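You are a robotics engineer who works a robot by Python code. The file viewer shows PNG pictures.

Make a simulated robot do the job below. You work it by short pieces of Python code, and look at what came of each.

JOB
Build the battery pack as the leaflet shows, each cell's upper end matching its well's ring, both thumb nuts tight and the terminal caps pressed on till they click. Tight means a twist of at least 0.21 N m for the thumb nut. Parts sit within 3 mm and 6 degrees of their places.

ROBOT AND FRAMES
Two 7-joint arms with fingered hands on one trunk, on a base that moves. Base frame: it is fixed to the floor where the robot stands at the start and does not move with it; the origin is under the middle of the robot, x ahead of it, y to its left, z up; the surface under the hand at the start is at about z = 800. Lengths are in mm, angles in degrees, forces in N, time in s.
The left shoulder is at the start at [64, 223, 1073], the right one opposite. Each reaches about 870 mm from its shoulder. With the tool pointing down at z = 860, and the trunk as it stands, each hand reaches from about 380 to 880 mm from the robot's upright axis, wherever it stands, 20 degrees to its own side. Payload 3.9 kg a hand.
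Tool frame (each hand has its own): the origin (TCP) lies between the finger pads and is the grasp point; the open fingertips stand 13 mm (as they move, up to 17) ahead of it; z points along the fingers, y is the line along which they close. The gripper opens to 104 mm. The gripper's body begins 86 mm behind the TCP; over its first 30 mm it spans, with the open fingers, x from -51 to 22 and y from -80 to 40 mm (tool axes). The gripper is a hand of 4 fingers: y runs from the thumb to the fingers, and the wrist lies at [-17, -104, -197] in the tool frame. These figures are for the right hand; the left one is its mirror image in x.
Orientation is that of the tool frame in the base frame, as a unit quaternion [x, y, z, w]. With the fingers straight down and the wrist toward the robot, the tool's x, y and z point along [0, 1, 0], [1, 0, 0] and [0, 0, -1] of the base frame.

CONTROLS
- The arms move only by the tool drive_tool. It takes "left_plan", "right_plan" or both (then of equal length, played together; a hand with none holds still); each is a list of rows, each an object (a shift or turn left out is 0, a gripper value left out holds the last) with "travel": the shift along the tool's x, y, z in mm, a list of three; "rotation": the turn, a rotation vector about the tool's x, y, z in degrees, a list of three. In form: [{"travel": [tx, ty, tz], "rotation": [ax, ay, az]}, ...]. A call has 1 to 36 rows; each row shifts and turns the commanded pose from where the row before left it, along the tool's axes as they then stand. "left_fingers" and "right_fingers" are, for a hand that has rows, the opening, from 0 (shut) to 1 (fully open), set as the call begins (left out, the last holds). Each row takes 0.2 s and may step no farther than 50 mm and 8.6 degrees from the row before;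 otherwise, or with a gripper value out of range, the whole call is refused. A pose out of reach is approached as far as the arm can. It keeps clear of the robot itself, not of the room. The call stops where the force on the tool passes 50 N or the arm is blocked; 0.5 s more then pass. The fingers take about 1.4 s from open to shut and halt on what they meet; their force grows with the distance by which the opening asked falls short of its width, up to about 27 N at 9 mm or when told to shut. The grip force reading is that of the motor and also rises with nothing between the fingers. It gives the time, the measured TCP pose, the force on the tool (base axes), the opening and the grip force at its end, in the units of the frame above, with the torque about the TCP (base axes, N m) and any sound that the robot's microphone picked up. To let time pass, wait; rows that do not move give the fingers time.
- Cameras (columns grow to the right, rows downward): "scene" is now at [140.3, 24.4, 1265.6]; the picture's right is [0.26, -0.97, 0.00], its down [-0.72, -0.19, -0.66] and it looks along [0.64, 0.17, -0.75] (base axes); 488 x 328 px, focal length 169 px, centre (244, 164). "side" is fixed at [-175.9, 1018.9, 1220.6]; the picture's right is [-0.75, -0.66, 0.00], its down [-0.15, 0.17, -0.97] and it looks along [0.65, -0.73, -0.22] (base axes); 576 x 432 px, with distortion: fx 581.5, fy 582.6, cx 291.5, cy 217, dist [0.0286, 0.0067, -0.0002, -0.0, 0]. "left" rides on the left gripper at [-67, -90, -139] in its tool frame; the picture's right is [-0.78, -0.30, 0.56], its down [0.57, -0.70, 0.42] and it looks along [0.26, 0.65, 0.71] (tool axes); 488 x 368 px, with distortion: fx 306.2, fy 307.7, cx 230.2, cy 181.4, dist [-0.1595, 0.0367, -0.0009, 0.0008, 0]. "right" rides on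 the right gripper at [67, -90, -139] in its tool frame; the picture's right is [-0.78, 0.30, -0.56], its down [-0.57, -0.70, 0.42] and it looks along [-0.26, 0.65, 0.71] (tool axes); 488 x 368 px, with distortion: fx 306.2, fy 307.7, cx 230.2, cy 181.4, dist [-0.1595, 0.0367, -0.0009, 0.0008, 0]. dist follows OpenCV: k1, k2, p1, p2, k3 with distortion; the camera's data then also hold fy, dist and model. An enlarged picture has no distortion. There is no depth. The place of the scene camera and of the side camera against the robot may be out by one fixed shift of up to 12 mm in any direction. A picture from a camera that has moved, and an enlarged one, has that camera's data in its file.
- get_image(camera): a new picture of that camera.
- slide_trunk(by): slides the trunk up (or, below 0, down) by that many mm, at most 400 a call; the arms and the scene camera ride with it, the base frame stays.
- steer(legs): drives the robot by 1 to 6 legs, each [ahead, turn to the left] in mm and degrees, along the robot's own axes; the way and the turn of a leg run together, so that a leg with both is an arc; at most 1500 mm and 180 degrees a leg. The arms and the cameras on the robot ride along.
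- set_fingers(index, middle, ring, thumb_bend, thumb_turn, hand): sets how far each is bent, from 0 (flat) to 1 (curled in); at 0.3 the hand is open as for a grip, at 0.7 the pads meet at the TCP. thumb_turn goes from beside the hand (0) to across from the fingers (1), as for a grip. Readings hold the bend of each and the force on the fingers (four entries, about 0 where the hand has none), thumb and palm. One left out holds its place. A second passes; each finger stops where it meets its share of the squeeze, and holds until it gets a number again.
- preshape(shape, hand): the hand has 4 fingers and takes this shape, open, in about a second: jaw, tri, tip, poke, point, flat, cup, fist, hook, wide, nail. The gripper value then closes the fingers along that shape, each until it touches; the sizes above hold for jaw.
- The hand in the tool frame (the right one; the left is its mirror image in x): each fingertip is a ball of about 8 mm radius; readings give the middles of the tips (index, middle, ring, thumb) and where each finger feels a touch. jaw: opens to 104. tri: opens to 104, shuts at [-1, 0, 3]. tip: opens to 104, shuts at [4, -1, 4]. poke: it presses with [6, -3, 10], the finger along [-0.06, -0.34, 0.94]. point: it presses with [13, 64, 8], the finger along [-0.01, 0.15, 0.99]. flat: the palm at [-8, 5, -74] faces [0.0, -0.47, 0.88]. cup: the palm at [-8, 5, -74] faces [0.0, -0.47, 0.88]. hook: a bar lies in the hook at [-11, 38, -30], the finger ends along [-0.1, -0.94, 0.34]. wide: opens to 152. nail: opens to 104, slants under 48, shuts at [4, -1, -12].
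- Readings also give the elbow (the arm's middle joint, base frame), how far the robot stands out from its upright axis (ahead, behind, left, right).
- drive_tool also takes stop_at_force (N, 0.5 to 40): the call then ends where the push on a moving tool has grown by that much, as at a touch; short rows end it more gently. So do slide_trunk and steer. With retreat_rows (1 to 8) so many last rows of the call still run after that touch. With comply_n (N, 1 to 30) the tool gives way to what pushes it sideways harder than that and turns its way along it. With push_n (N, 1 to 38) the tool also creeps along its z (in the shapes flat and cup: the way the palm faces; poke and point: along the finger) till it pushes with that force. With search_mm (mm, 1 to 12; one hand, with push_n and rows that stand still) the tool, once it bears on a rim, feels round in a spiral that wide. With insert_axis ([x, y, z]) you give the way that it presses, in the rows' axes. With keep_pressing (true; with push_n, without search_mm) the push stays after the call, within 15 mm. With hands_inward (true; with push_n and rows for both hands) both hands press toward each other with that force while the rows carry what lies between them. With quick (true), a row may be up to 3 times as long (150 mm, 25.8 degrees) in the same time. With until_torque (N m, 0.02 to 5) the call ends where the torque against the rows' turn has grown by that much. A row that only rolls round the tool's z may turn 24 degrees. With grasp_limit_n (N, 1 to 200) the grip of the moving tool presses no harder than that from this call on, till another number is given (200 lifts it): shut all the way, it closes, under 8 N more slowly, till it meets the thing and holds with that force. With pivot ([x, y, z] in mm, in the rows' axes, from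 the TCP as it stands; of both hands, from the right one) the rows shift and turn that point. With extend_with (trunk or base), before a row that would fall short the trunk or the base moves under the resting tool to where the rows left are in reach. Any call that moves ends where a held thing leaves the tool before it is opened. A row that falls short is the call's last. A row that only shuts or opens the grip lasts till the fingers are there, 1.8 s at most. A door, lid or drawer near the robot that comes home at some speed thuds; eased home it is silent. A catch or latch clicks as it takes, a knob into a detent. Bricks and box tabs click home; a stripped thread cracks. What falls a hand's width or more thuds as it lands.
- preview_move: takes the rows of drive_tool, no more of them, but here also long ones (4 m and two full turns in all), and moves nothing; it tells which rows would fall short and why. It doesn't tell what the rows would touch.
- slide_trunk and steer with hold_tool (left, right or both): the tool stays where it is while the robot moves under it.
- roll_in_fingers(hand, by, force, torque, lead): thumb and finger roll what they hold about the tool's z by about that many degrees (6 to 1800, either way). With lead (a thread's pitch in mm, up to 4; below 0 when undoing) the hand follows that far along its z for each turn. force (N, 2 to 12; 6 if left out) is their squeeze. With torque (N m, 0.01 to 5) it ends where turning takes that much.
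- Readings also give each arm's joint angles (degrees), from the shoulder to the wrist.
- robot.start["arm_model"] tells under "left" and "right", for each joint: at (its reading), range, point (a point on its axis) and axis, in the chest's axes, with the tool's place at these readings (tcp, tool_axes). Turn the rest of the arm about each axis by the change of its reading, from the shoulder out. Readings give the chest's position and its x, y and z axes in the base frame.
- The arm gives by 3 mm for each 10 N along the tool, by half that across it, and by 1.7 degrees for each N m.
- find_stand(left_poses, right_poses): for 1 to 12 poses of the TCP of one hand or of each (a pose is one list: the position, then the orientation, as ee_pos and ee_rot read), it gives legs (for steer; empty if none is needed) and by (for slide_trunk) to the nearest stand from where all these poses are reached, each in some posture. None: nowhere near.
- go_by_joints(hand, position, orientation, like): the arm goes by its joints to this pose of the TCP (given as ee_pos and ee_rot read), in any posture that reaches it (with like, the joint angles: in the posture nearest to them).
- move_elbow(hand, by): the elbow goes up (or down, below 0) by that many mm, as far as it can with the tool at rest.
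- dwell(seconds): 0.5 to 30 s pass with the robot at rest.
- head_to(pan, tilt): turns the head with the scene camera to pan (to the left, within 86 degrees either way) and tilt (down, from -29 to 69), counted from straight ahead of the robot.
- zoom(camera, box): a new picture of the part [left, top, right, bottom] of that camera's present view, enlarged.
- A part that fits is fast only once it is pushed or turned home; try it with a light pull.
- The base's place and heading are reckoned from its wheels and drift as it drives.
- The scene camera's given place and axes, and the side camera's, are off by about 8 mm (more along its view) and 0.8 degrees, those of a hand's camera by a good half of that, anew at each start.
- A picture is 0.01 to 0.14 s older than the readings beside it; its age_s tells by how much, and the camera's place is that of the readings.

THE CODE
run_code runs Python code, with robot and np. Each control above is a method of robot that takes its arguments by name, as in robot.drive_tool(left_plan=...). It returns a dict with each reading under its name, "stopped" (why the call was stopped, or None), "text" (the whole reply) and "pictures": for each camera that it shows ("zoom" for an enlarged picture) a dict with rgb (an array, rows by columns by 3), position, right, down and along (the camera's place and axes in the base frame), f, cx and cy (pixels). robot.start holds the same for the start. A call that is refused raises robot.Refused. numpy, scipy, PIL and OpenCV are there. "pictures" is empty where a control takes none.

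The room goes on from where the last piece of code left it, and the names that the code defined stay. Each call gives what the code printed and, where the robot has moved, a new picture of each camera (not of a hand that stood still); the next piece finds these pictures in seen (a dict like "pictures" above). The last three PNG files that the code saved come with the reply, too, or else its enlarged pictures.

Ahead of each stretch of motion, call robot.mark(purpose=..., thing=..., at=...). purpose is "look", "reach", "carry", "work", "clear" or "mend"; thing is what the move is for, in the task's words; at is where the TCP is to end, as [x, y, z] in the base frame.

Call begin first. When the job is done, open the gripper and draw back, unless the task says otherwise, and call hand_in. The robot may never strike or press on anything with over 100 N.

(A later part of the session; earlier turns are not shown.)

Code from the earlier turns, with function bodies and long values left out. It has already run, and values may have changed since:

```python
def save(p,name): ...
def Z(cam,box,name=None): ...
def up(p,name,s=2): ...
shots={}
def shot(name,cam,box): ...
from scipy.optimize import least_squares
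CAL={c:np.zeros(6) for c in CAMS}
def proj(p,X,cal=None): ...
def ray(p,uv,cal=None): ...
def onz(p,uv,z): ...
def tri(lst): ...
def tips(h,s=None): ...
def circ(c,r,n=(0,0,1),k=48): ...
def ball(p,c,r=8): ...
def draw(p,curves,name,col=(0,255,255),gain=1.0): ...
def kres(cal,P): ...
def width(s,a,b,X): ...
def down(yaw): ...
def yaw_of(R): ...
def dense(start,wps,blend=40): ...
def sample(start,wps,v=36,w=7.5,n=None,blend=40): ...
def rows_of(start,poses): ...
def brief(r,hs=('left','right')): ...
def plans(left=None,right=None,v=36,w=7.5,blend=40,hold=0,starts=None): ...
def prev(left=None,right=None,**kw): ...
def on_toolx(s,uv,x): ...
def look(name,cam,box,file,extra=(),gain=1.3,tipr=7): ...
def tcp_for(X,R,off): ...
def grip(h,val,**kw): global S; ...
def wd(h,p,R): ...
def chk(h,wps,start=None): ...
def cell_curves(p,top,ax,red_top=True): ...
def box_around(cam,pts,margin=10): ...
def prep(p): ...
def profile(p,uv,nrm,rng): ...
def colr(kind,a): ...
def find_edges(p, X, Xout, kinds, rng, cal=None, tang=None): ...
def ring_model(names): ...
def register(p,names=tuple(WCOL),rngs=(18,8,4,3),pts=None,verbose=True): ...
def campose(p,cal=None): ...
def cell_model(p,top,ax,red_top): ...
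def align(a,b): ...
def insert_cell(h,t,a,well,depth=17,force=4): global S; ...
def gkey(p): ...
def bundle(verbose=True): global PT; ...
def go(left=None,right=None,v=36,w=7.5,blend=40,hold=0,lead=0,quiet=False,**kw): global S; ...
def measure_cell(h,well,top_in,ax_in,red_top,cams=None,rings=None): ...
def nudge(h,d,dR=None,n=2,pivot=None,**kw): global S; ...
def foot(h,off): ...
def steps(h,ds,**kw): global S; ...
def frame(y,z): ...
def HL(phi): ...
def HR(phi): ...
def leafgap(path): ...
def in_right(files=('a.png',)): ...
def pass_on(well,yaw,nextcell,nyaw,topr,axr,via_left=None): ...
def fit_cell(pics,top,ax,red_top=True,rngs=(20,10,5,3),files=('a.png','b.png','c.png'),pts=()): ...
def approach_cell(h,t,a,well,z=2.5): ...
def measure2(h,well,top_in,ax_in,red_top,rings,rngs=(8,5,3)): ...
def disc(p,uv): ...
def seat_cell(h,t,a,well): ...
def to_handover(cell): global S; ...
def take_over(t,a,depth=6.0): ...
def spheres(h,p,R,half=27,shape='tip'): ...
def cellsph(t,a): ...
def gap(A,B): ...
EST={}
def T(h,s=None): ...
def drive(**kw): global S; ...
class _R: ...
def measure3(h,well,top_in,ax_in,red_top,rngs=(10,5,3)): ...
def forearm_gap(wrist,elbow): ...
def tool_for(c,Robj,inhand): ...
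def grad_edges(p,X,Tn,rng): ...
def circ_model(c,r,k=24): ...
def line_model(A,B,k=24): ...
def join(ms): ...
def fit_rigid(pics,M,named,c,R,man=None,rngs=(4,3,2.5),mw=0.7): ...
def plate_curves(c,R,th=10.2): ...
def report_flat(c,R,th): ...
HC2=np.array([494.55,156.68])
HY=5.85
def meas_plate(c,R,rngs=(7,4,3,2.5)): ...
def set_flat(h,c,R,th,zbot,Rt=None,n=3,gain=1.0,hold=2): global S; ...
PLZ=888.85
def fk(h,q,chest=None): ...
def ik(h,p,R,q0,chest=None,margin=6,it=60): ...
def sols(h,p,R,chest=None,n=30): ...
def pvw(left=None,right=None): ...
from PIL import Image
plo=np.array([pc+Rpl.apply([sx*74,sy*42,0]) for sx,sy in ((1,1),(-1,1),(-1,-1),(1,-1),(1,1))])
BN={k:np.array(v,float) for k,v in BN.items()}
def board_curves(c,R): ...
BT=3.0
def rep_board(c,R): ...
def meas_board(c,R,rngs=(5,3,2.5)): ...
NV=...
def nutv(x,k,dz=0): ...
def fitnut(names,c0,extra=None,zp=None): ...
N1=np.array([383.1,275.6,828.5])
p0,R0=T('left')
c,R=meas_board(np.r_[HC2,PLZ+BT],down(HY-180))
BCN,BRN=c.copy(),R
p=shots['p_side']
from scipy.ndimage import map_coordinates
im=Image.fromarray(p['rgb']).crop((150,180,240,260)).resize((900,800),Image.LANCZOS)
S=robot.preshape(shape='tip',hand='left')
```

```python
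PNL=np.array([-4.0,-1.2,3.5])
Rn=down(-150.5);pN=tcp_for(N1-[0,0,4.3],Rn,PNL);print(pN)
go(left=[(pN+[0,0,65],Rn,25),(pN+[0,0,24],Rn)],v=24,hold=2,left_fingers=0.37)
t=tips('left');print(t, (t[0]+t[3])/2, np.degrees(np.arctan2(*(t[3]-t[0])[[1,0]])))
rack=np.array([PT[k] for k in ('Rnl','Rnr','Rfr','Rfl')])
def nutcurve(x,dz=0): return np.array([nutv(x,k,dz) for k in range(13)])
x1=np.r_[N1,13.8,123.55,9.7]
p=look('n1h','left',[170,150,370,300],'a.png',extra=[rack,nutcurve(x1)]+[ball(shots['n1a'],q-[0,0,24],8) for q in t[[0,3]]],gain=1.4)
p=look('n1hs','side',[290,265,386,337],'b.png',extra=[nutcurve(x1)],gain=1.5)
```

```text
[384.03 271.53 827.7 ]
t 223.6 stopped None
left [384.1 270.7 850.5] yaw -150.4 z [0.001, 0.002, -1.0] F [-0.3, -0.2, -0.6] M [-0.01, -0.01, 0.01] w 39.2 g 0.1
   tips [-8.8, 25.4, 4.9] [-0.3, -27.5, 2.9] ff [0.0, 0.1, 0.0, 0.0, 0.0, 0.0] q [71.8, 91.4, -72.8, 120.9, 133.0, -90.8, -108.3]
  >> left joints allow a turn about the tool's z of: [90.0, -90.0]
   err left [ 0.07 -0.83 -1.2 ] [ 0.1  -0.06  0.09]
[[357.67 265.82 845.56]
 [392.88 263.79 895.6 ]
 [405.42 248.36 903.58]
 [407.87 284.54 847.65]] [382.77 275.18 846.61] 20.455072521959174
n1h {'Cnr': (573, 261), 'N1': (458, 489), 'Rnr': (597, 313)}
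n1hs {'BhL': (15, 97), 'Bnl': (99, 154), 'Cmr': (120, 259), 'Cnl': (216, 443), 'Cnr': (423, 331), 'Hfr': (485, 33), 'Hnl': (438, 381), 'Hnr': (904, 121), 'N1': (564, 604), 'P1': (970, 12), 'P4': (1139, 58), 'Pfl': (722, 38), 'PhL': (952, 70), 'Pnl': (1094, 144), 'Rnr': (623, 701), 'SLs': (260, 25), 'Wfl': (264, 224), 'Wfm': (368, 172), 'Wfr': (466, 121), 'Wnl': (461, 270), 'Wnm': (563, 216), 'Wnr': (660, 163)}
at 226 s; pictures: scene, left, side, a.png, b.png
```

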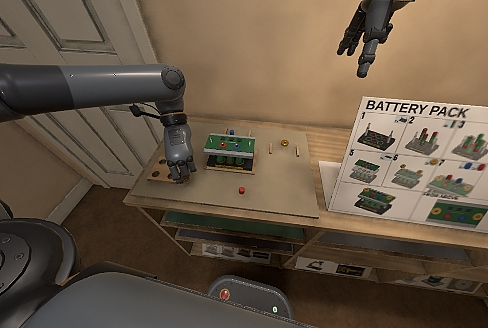

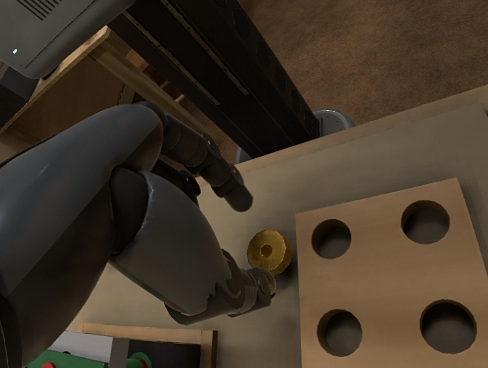

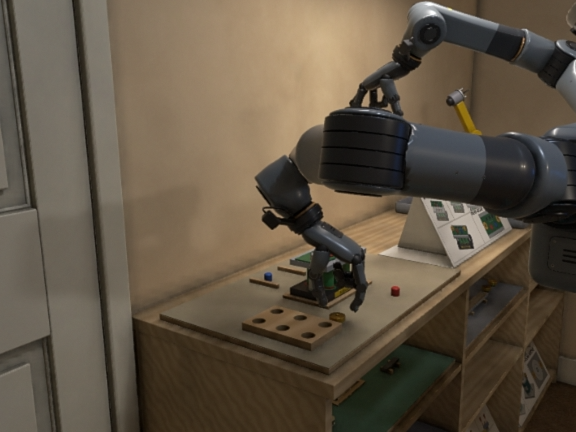

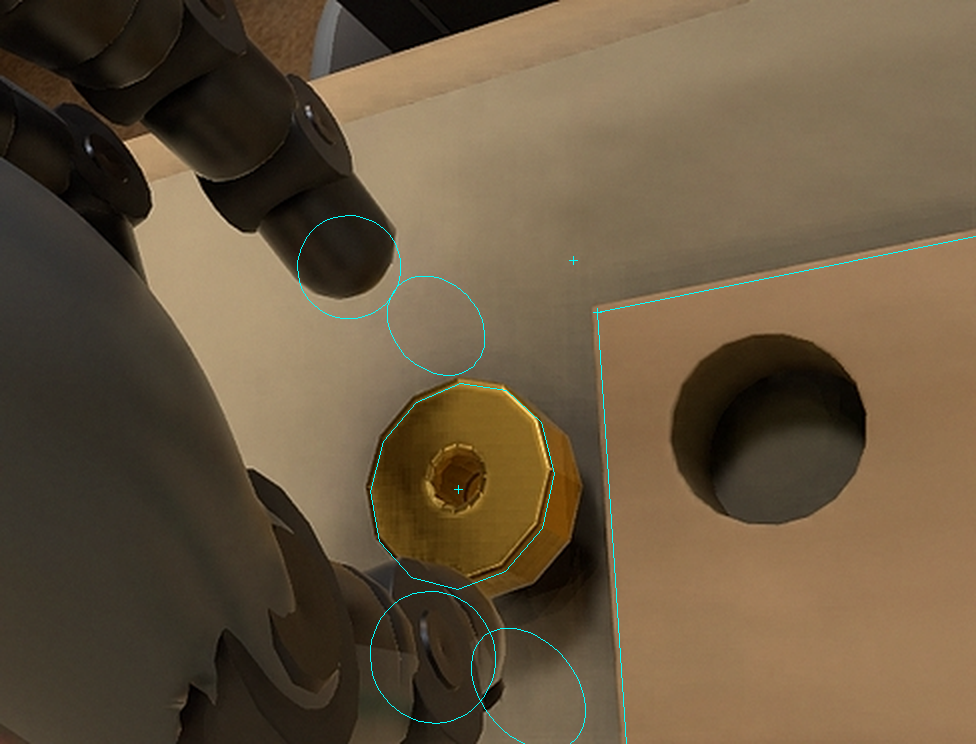

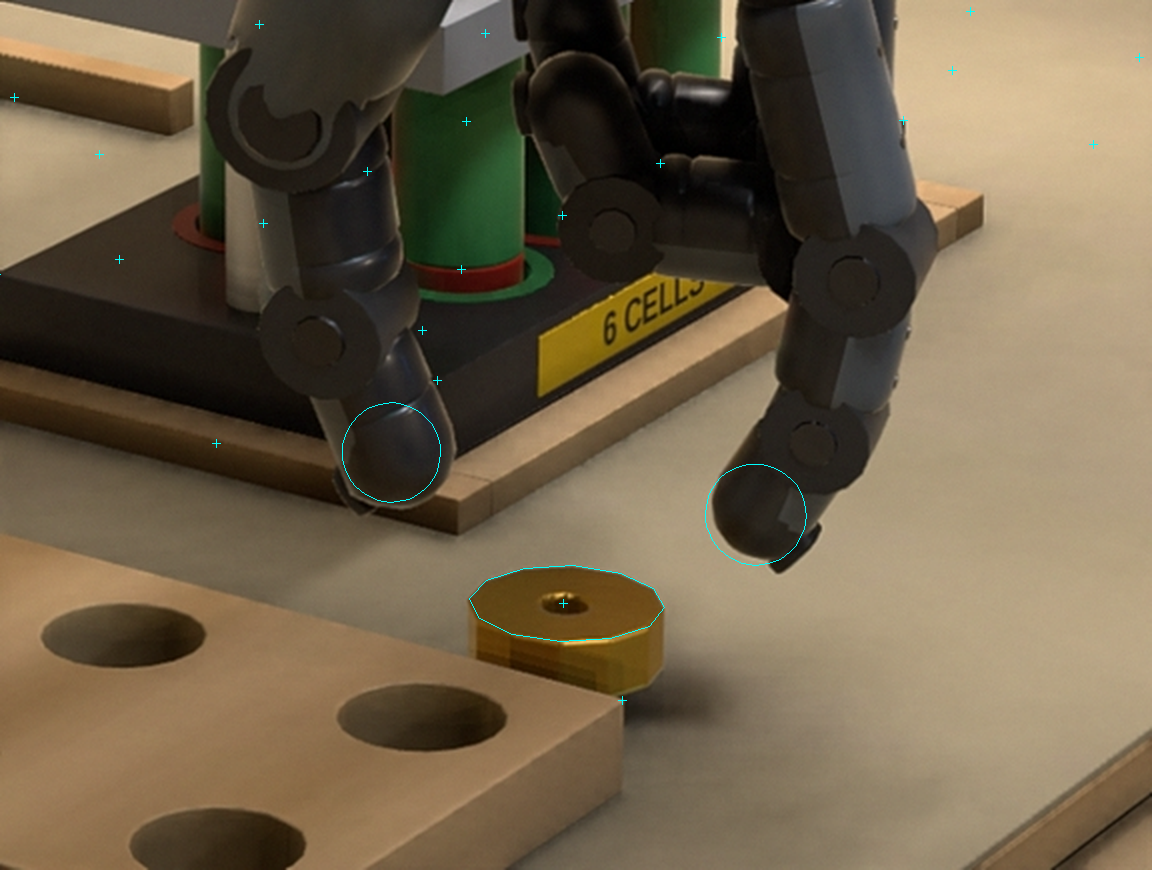

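```python
steps('left',[[0,0.1,-6],[0,0.2,-9],[0,0,-6],[0,0,-2],[0,0,0]])
grip('left',0.0,grasp_limit_n=10)
print(S['left_fingertips']);t=tips('left');print(t[[0,3]])
p=look('n1g','left',[190,170,330,275],'a.png',extra=[nutcurve(x1)],gain=1.6)
p=look('n1gs','side',[290,275,386,347],'b.png',extra=[nutcurve(x1)],gain=1.5)
```

```text
t 228.9 stopped None
left [383.9 272.1 827.7] yaw -150.4 z [0.001, 0.002, -1.0] F [0.2, -1.2, 0.5] M [-0.01, 0.02, -0.01] w 39.3 g 0.1
   tips [-8.8, 25.4, 4.9] [-0.3, -27.5, 2.9] ff [0.0, 0.0, 0.1, 0.0, 0.0, 0.1] q [72.7, 90.3, -77.3, 120.5, 131.1, -88.1, -109.9]
  >> left joints allow a turn about the tool's z of: [90.0, -90.0]
t 230.8 stopped None
left [383.9 272.1 827.6] yaw -150.4 z [0.001, 0.002, -1.0] F [-1.3, -0.4, 1.1] M [-0.01, 0.03, -0.01] w 23.0 g 10.3
   tips [-8.3, 17.7, 3.4] [1.2, -18.9, 2.2] ff [8.6, 0.0, 0.0, 0.1, 8.5, 0.0] q [72.7, 90.3, -77.3, 120.5, 131.1, -88.1, -109.9]
  >> left_touch: [[-6.8, 14.8, 4.4], -, -, [-0.4, -13.0, 1.8]]
  >> left joints allow a turn about the tool's z of: [90.0, -90.0]
[[-8.3, 17.7, 3.4], [10.8, -2.5, -51.0], [29.4, -6.8, -58.7], [1.2, -18.9, 2.2]]
[[364.41 270.58 824.18]
 [400.93 280.39 825.43]]
n1g {'Cnr': (528, 51), 'N1': (400, 477), 'Rnr': (622, 198)}
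n1gs {'Bnl': (99, 35), 'Cmr': (120, 140), 'Cnl': (216, 324), 'Cnr': (423, 211), 'Hnl': (438, 261), 'Hnr': (904, 1), 'N1': (564, 484), 'Pnl': (1094, 24), 'Rnl': (255, 820), 'Rnr': (623, 581), 'Wfl': (264, 104), 'Wfm': (368, 52), 'Wfr': (466, 2), 'Wnl': (461, 150), 'Wnm': (563, 96), 'Wnr': (660, 43)}
at 233 s; pictures: scene, left, side, a.png, b.png
```

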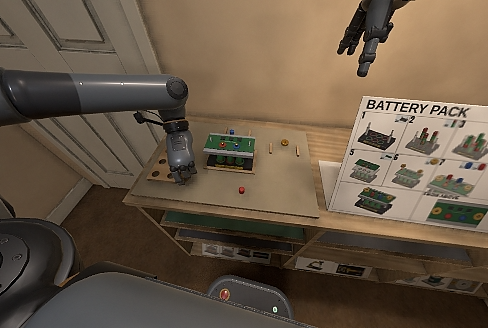

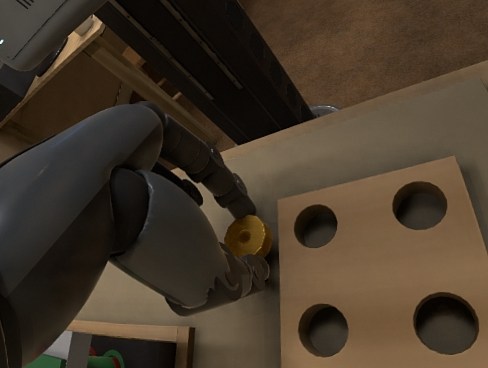

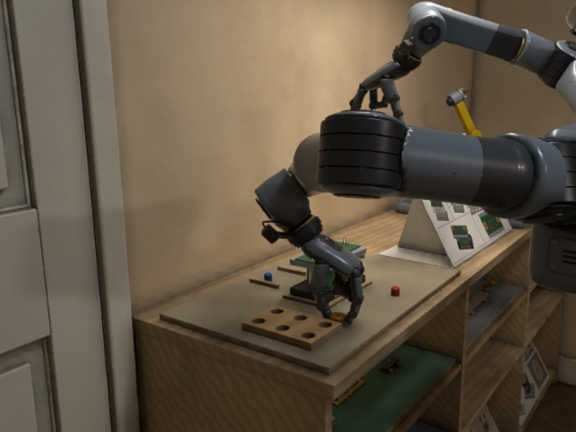

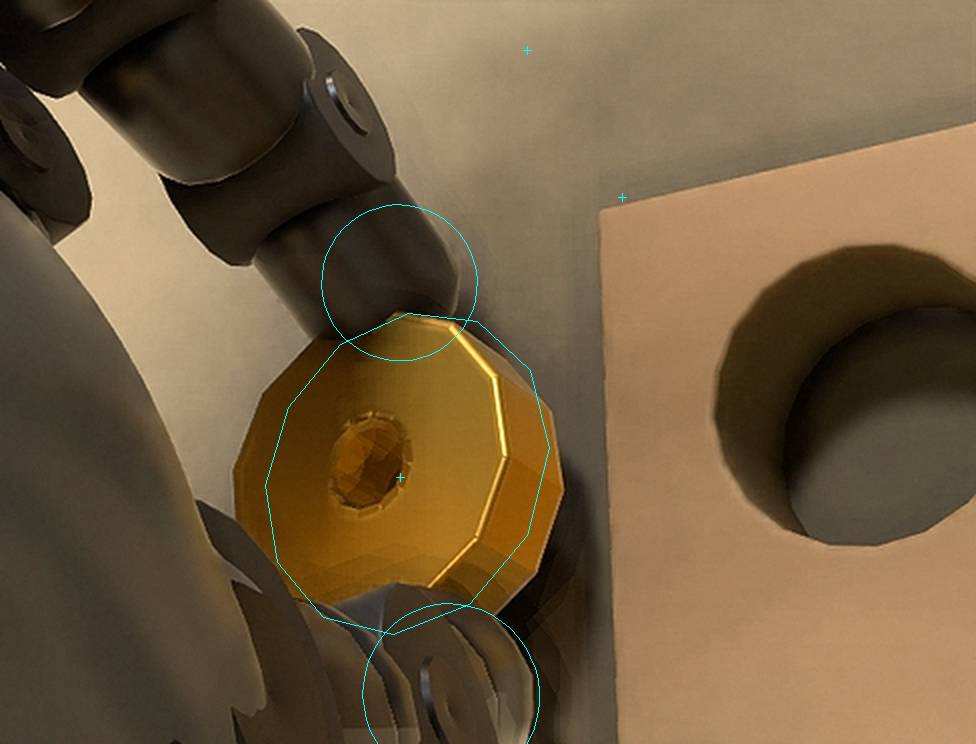

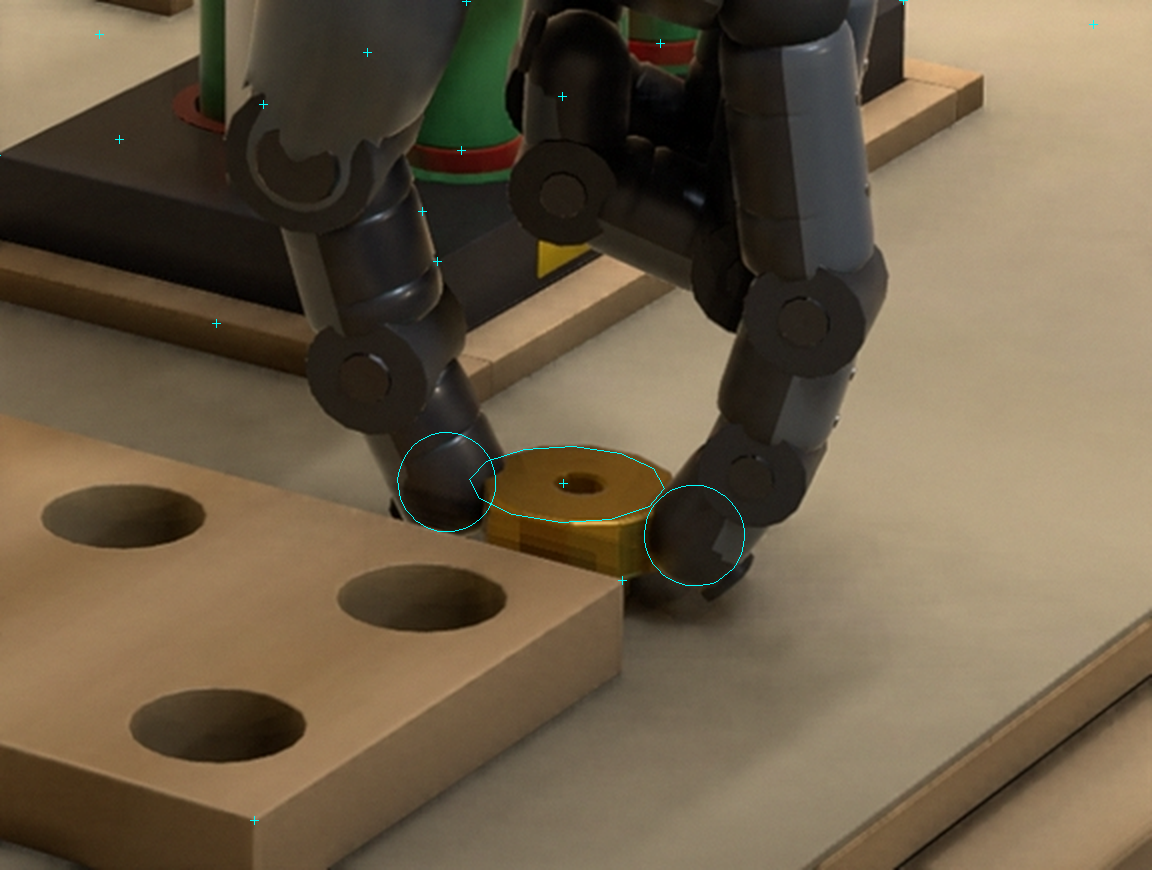

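```python
p0,R0=T('left');inN=R0.inv().apply(N1+[-1.6,-1.2,0]-p0);print(inN)
NH=15.7
Rs=down(-140);pS=tcp_for(PT['SLt']+[0,0,NH+9],Rs,inN)
w=[(p0+[0,0,75],R0,25),(np.array([425,250,950.]),down(-146),30),(pS+[0,0,22],Rs,12),(pS,Rs)]
prev(left=w,v=28)
robot.mark(purpose='carry',thing='left thumb nut',at=[float(x) for x in pS-[0,0,11]])
go(left=w,v=28,hold=2)
print(S['left_fingertips'])
def nut_curves(c,R,ph=0):
    a=np.radians(ph+30*np.arange(13));ring=np.c_[13.8*np.cos(a),13.8*np.sin(a),0*a]
    return [c+R.apply(ring),c+R.apply(ring+[0,0,9.7]),c+R.apply(circ([0,0,0],3.5)),c+R.apply(circ([0,0,NH],7))]
p0,R0=T('left');c=p0+R0.apply(inN)
pics=[]
for cam,b,f in (('side',[270,215,366,287],'a.png'),('scene',[182,115,263,177],'b.png'),('left',[200,190,330,288],'c.png')):
    p=shot('h_'+cam,cam,b)
    if cam!='left': register(p)
    pics.append(p);draw(p,[c,PT['SLt']]+board_curves(BCN,BRN),f,gain=1.5)
```

```text
[-3.19  0.95 -0.9 ]
every row is in reach
left fingertips at the last pose, as now bent (base frame): [[473.0, 209.0, 926.0], [501.0, 207.0, 987.0], [514.0, 194.0, 994.0], [507.0, 227.0, 928.0]]
t 238.0 stopped None
left [489.9 214.4 930.3] yaw -140.3 z [-0.005, 0.004, -1.0] F [-1.4, 0.6, 0.0] M [0.03, -0.01, -0.02] w 23.0 g 9.5
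   tips [-8.3, 17.7, 3.4] [-0.5, -18.8, 1.7] ff [9.2, 0.0, 0.1, 0.0, 9.3, 0.0] q [83.3, 73.7, -70.7, 97.1, 138.1, -97.6, -95.0]
  >> left_touch: [[-7.4, 13.2, 3.8], -, -, [-2.1, -12.9, 3.0]]
  >> left joints allow a turn about the tool's z of: [90.0, -120.0]
   err left [-1.36 -0.13  0.86] [ 0.25  0.26 -0.31]
[[-8.3, 17.7, 3.4], [11.0, -2.3, -56.8], [30.3, -3.1, -64.0], [-0.5, -18.8, 1.7]]
 reg side [-0.01  0.08 -0.08 -0.    0.01 -0.  ] n 53 inl 41 med 0.45 bias out/in -0.16 -0.0
 reg scene [ 0.09  0.06  0.1  -0.    0.01  0.  ] n 124 inl 107 med 0.28 bias out/in -0.24 0.15
at 242 s; pictures: scene, left, side, a.png, b.png, c.png
```

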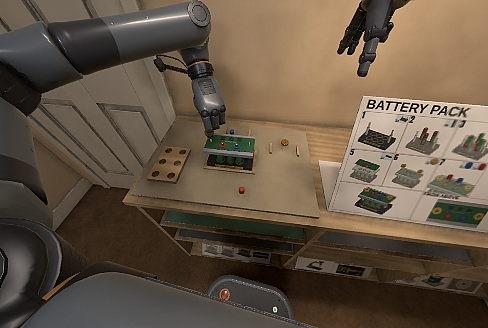

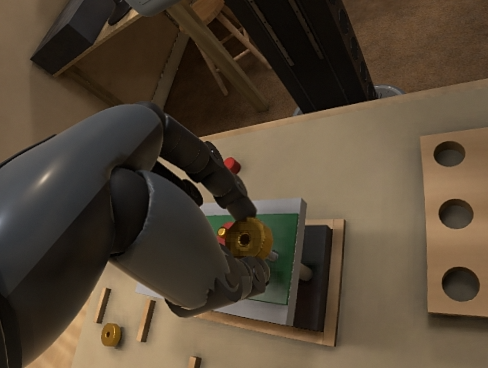

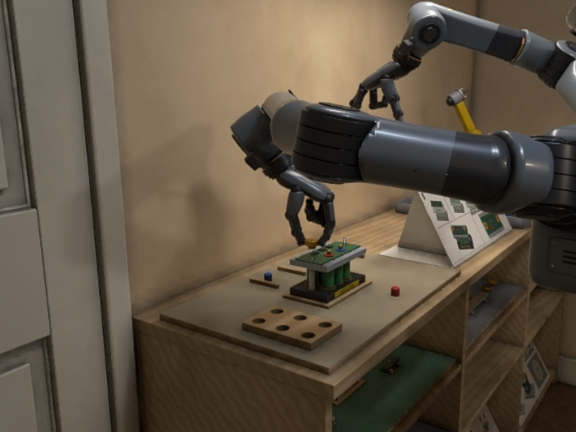

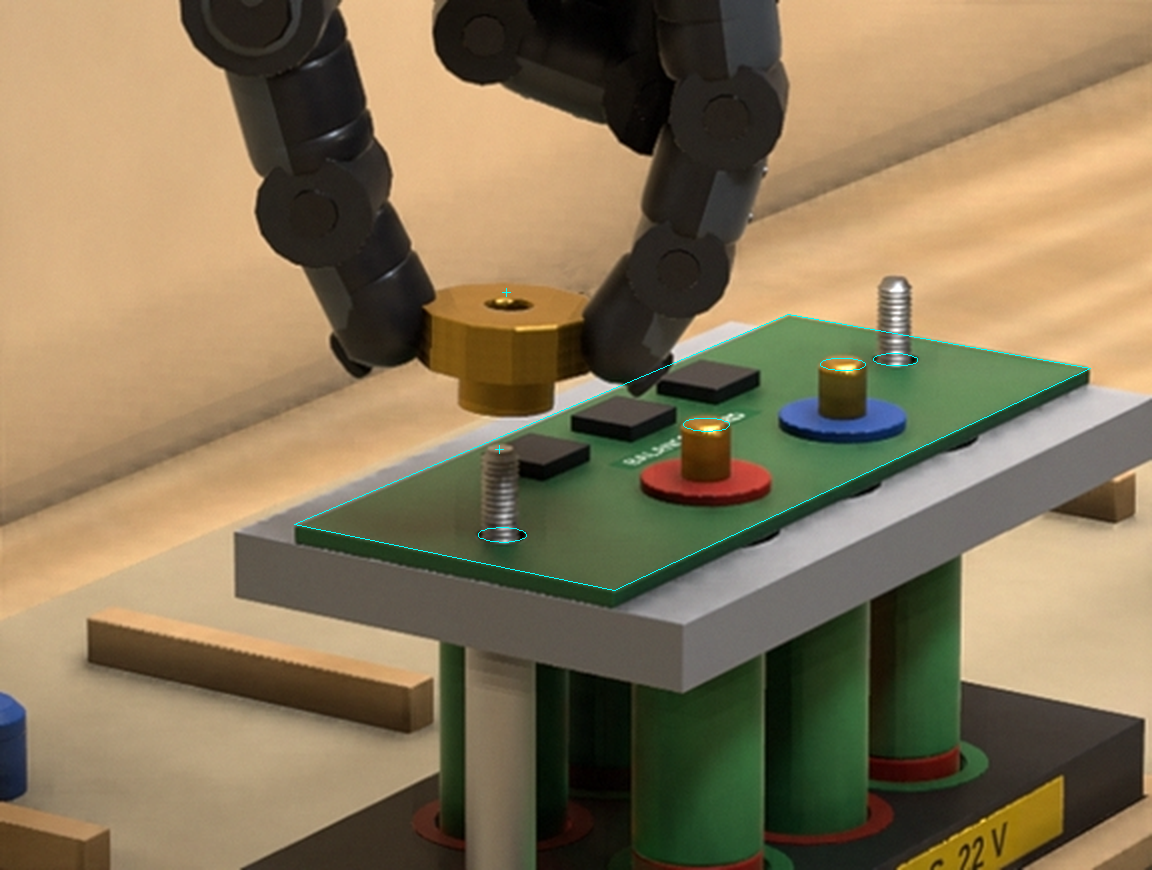

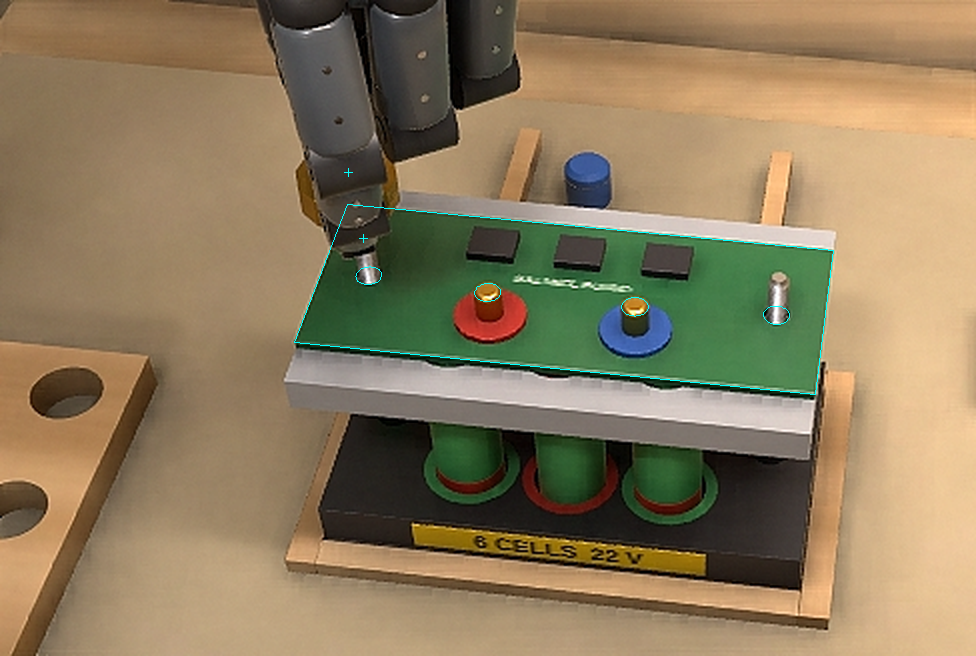

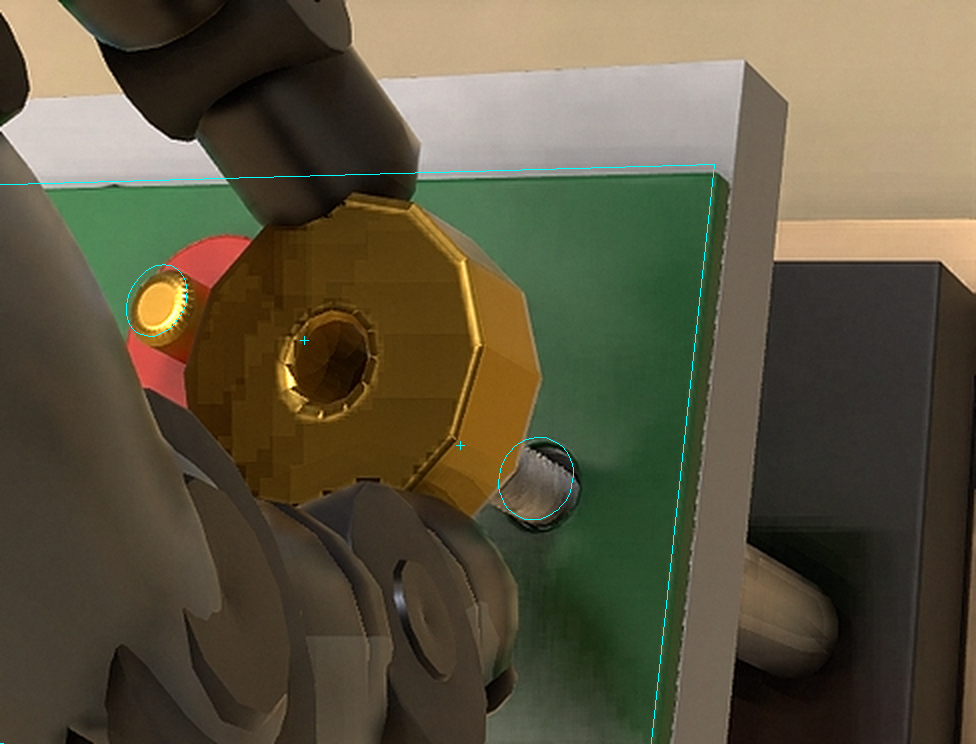

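```python
def regpts(p,pairs,sig=(2,2,2,.25,.25,.25)):
    c0=CAL[p['cam']].copy();sig=np.array(sig)
    res=lambda cc:np.concatenate([(proj(p,X,cc)-uv)/2. for X,uv in pairs]+[(cc-c0)/sig])
    s=least_squares(res,c0);p['cal']=s.x;print(' regpts',(s.x-c0).round(2),'res',(s.fun[:-6]*2).round(1))
Bw=lambda k:BCN+BRN.apply(BN[k])
regpts(pics[2],[(Bw('fr'),(714,173)),(Bw('Tr'),(161,306)),(Bw('hR'),(540,486)),(plo[3],(745,61)),(PT['Hnl'],(938,262))])
NN={'top':np.zeros(3),'bot':np.array([0,0,NH]),'mid':np.array([0,0,4.8])}
for k in range(12):
    a=np.radians(30*k);NN[f'v{k}']=np.array([13.8*np.cos(a),13.8*np.sin(a),0.3]);NN[f'w{k}']=NN[f'v{k}']+[0,0,9.2]
def nut_init(p,uvc,uv0,z):
    a=onz(p,uvc,z);b=onz(p,uv0,z);d=b-a;return a,down(np.degrees(np.arctan2(d[1],d[0]))-90)
c0,Rn0=nut_init(pics[2],(329,362),(349,194),929.5)
man=[{'top':(508,303),'bot':(506.5,401)},{},{'top':(329,362),'v0':(349,194),'v1':(413,202),'v2':(466,260),'v3':(480,346),'v4':(456,436),'w2':(527,295),'w3':(542,378),'w4':(516,470)}]
c,R=fit_rigid(pics,None,NN,c0,Rn0,man=man,rngs=())
def rep_nut(c,R,s): print(' top',c,'axis',R.apply([0,0,1]).round(3),'bottom-stud',(c+R.apply([0,0,NH])-PT[s]).round(2))
rep_nut(c,R,'SLt');print(proj(pics[1],c+R.apply([0,0,4.8])))
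def nut_curves(c,R):
    return [c+R.apply([NN[f'v{k%12}'] for k in range(13)]),c+R.apply([NN[f'w{k%12}'] for k in range(13)]),c+R.apply(circ([0,0,0],3.5)),c+R.apply(circ([0,0,NH],7.5))]
for p,f in zip(pics,('a.png','b.png','c.png')): draw(p,nut_curves(c,R)+[PT['SLt']]+board_curves(BCN,BRN),f,gain=1.5)
p0,R0=T('left');print(R0.inv().apply(c-p0))
```

```text
regpts [-0.33 -0.89 -0.38 -0.05  0.01  0.07] res [ 3.1 -1.6 -0.9  0.7 -1.1 -1.5 -1.7  2.2  0.6  0.3]
 manual rms 2.239079994036626
 top [487.12 216.81 929.27] axis [-0.02  0.04 -1.  ] bottom-stud [-1.7   1.02  7.94]
[349.66 190.94]
[-3.62  0.6   1.06]
at 242 s; pictures: a.png, b.png, c.png
```

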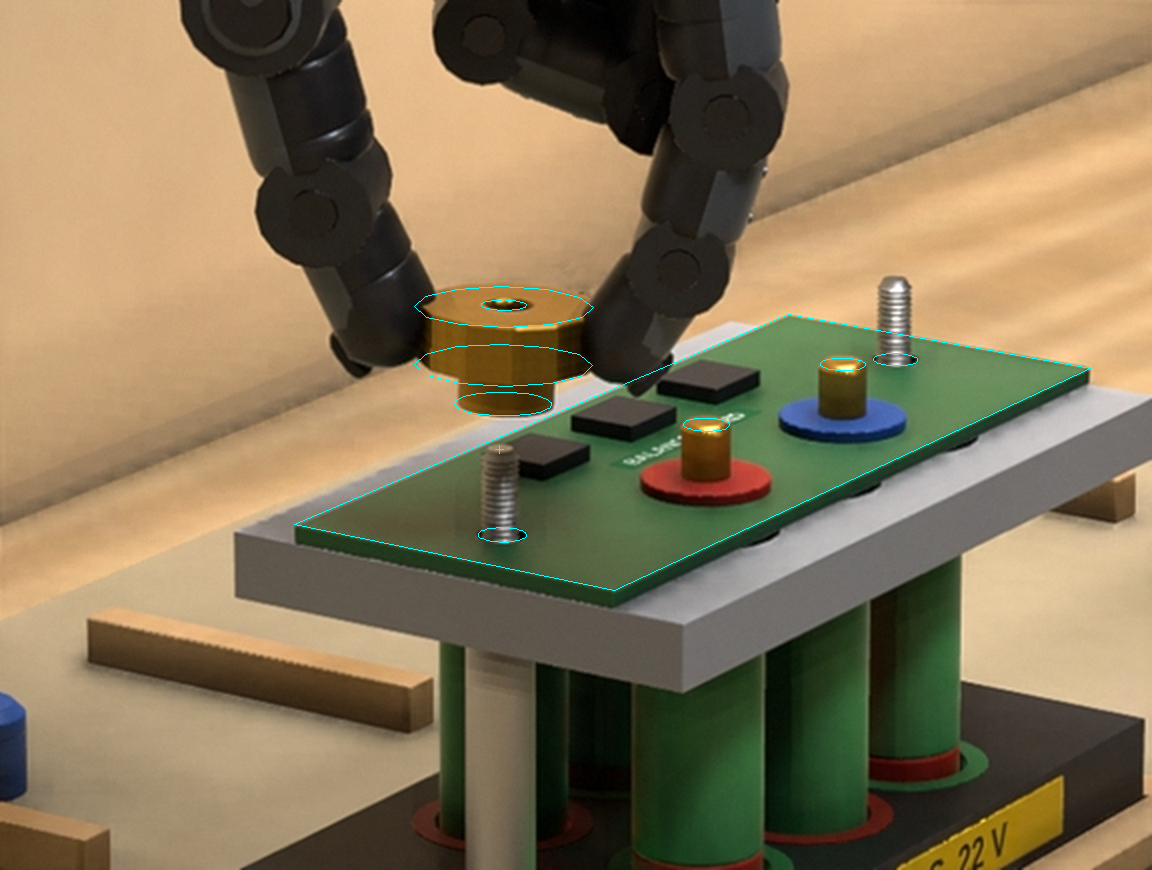

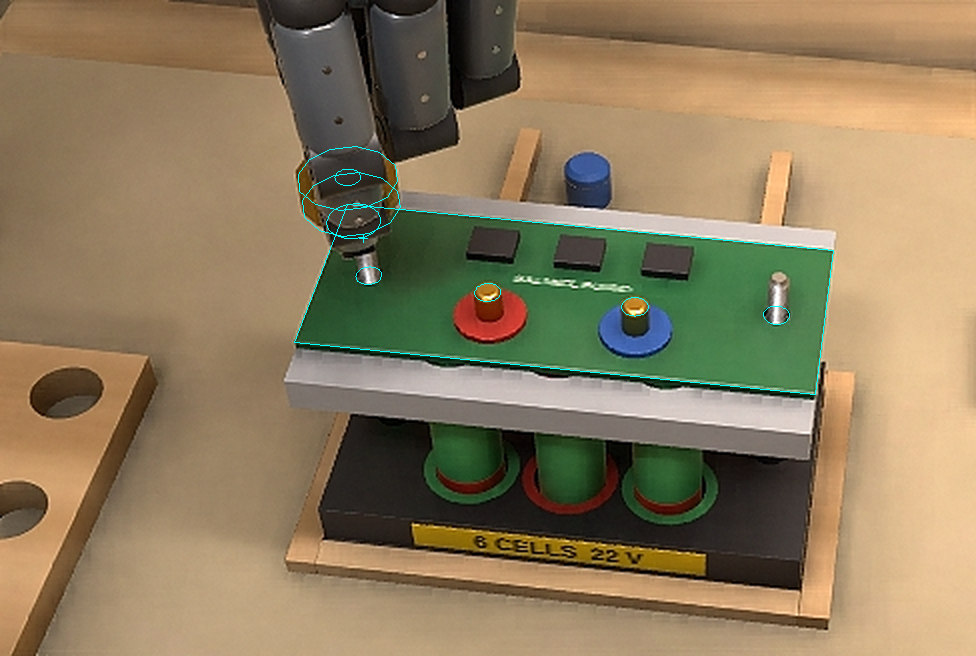

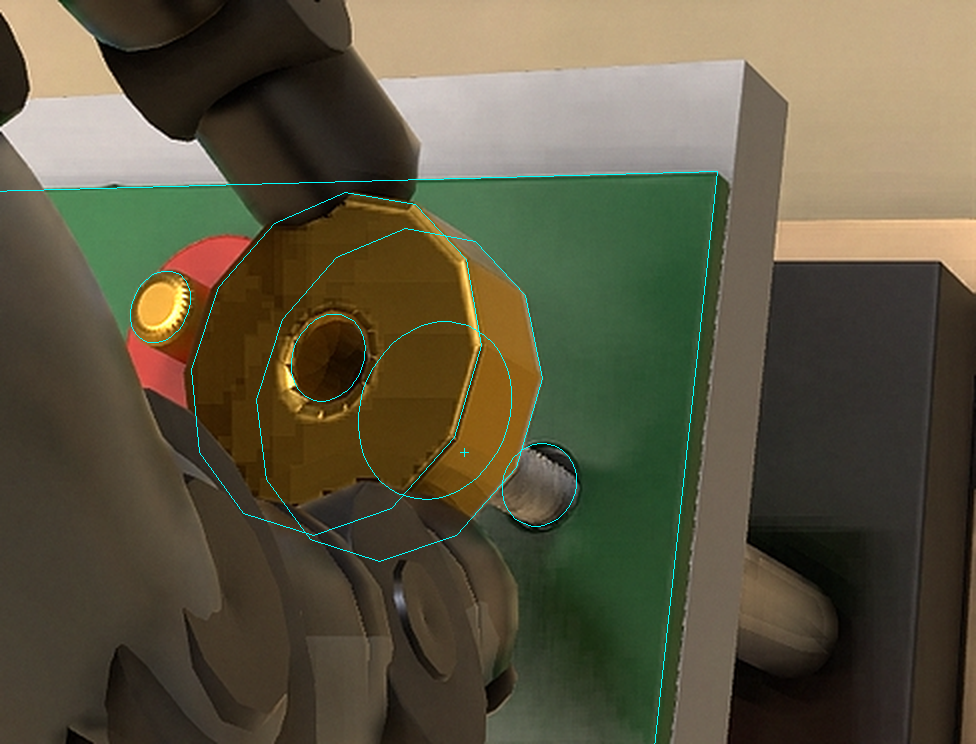

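```python
steps('left',[[1.0,-0.4,-2],[0.7,-0.3,-2.5],[0,0,-2]]+[[0,0,-1.2]]*9,stop_at_force=2.5)
def nut_pics(h,c,R,s,boxes):
    pics=[]
    for (cam,b),f in zip(boxes,('a.png','b.png','c.png')):
        p=shot('h_'+cam,cam,b)
        if cam in('side','scene'): register(p,verbose=False)
        pics.append(p);draw(p,nut_curves(c,R)[2:]+[PT[s]],f,gain=1.5)
    return pics
BXL=(('side',[270,215,366,287]),('scene',[182,115,263,177]),('left',[200,190,330,288]))
p1,R1=T('left');c=c+p1-p0;p0=p1;print(c)
pics=nut_pics('left',c,R,'SLt',BXL)
```

```text
t 245.8 stopped stopped in row 8 (left hand): the force on the tool changed by as much as was asked; the commanded pose now lies on the row's line, as far along as the tool got
left [494.  213.2 921.5] yaw -140.3 z [-0.004, 0.002, -1.0] F [-0.5, -0.5, 0.0] M [0.02, -0.01, -0.01] w 24.4 g 10.0
   tips [-7.8, 17.2, 2.6] [-0.2, -20.0, 2.4] ff [9.7, 0.0, 0.0, 0.0, 9.5, 0.1] q [82.5, 72.7, -70.8, 96.2, 137.2, -97.2, -95.6]
  >> left_touch: [[-6.7, 12.4, 3.3], -, -, [-1.6, -13.5, 3.0]]
  >> left joints allow a turn about the tool's z of: [90.0, -240.0]
  >> stopped in row 8 (left hand): the force on the tool changed by as much as was asked; the commanded pose now lies on the row's line, as far along as the tool got
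[491.22 215.61 920.47]
at 250 s; pictures: scene, left, side, a.png, b.png, c.png
```

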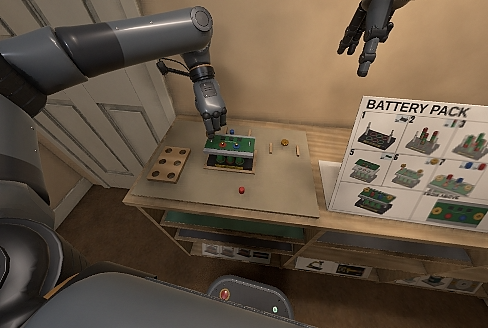

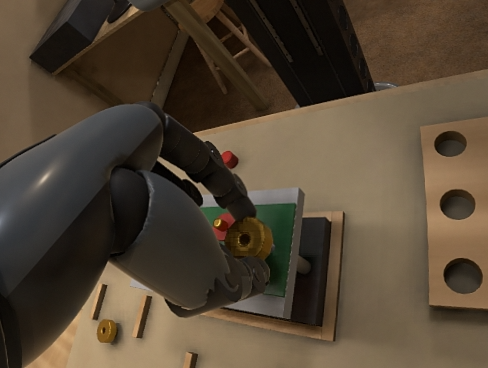

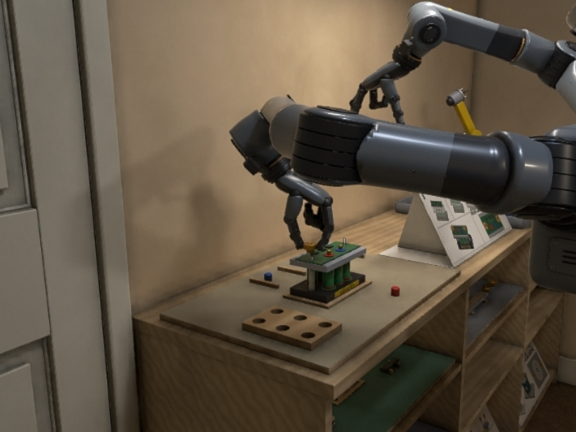

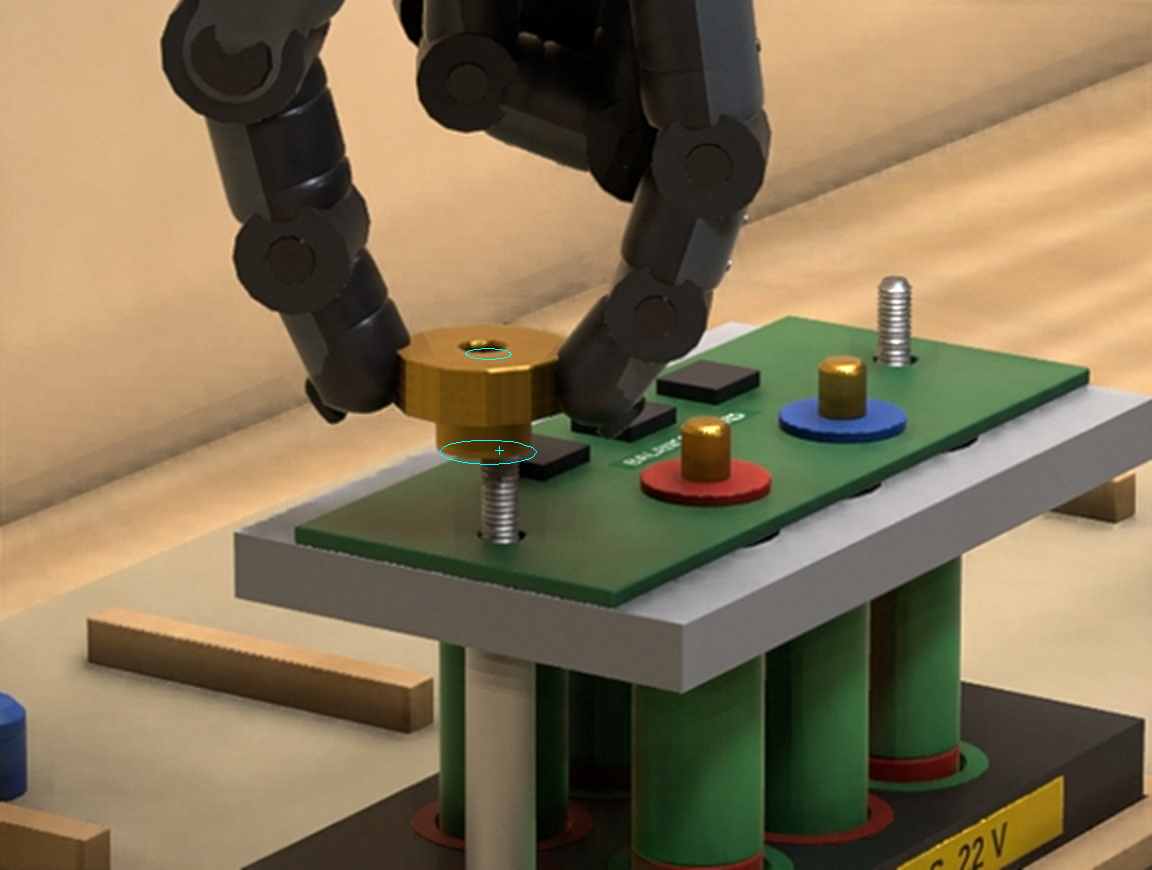

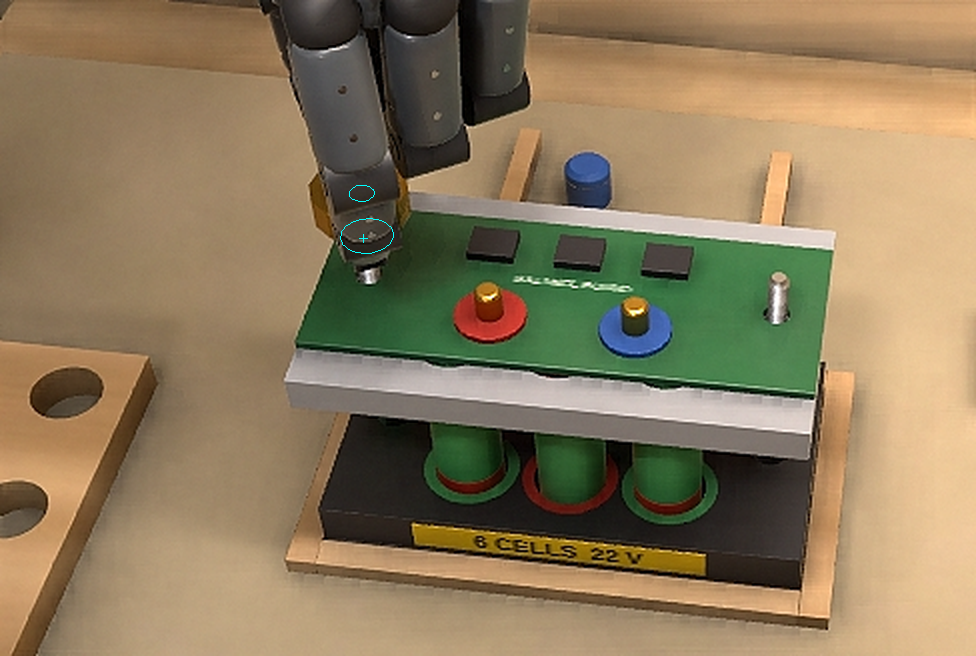

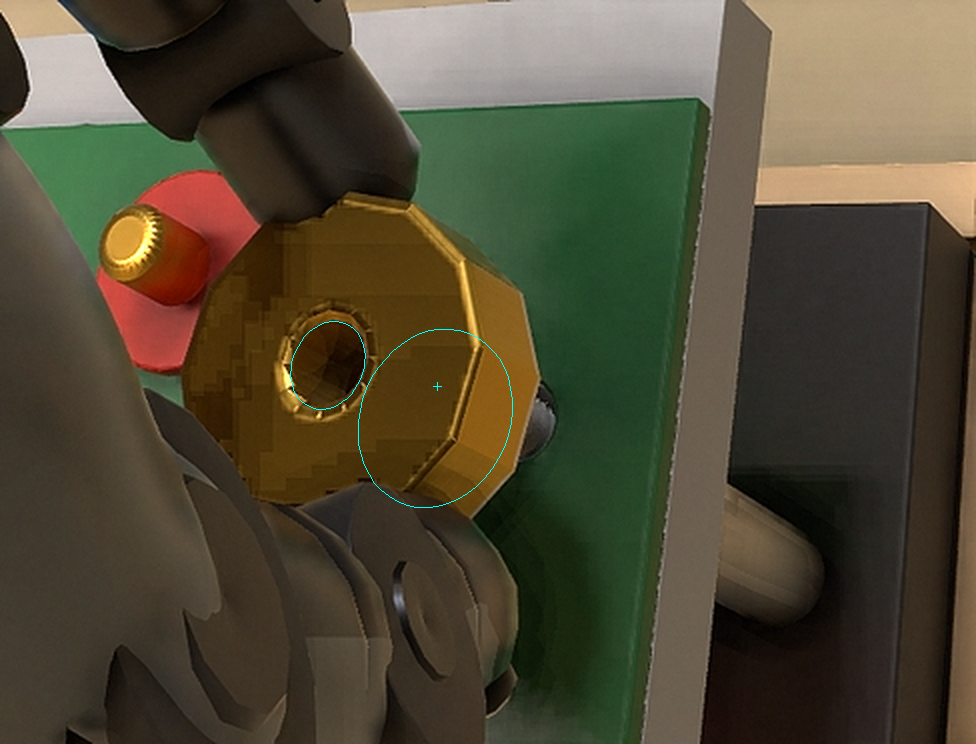

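```python
regpts(pics[2],[(Bw('fr'),(697,100)),(Bw('Tr'),(130,241)),(PT['Hnl'],(927,204))])
man=[{'top':(484,346),'bot':(484,445)},{},{'top':(327,362),'v0':(347,193),'v1':(411,202),'v2':(464,260),'v3':(478,347),'v4':(454,437),'w2':(524,295),'w3':(539,379),'w4':(514,471)}]
c,R=fit_rigid(pics,None,NN,c,R,man=man,rngs=());rep_nut(c,R,'SLt');print(proj(pics[1],c+R.apply([0,0,4.8])),'seen 359.5')
print(proj(pics[0],[c,c+R.apply([0,0,NH])]))
print(S['chest position'],S['robot x, y, heading'])
```

```text
regpts [-0.04 -0.38 -1.84 -0.14 -0.01 -0.01] res [ 0.4 -1.4 -0.4  0.7 -0.1  0.9]
 manual rms 1.7136403467634347
 top [491.41 216.37 921.82] axis [-0.02  0.04 -1.  ] bottom-stud [2.59 0.72 0.51]
[360.27 201.96] seen 359.5
[[484.5  346.41]
 [483.35 444.88]]
[0.0, -0.7, 1066.9] [-1.1, 1.6, 0.1]
at 250 s; pictures: none, as the robot has not moved
```

```python
steps('left',[[-1.0,-0.3,0.3],[-0.9,-0.2,0],[0,0,0]]+[[0,0,-1.0]]*7,stop_at_force=2.5)
p1,R1=T('left');c=c+p1-p0;p0=p1;print(c)
pics=nut_pics('left',c,R,'SLt',BXL)
```

```text
t 254.2 stopped None
left [491.6 211.3 915.1] yaw -140.3 z [-0.004, 0.002, -1.0] F [-0.5, -0.1, -0.9] M [-0.01, -0.01, -0.01] w 22.3 g 10.0
   tips [-7.7, 17.4, 5.0] [-0.4, -18.8, 3.5] ff [9.4, 0.1, 0.0, 0.1, 8.9, 0.0] q [81.8, 72.7, -70.9, 96.8, 136.7, -96.5, -95.8]
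  >> left_touch: [[-7.4, 12.7, 3.2], -, -, [-2.6, -13.1, 3.0]]
  >> left joints allow a turn about the tool's z of: [90.0, -240.0]
[489.01 214.47 915.42]
at 258 s; pictures: scene, left, side, a.png, b.png, c.png
```

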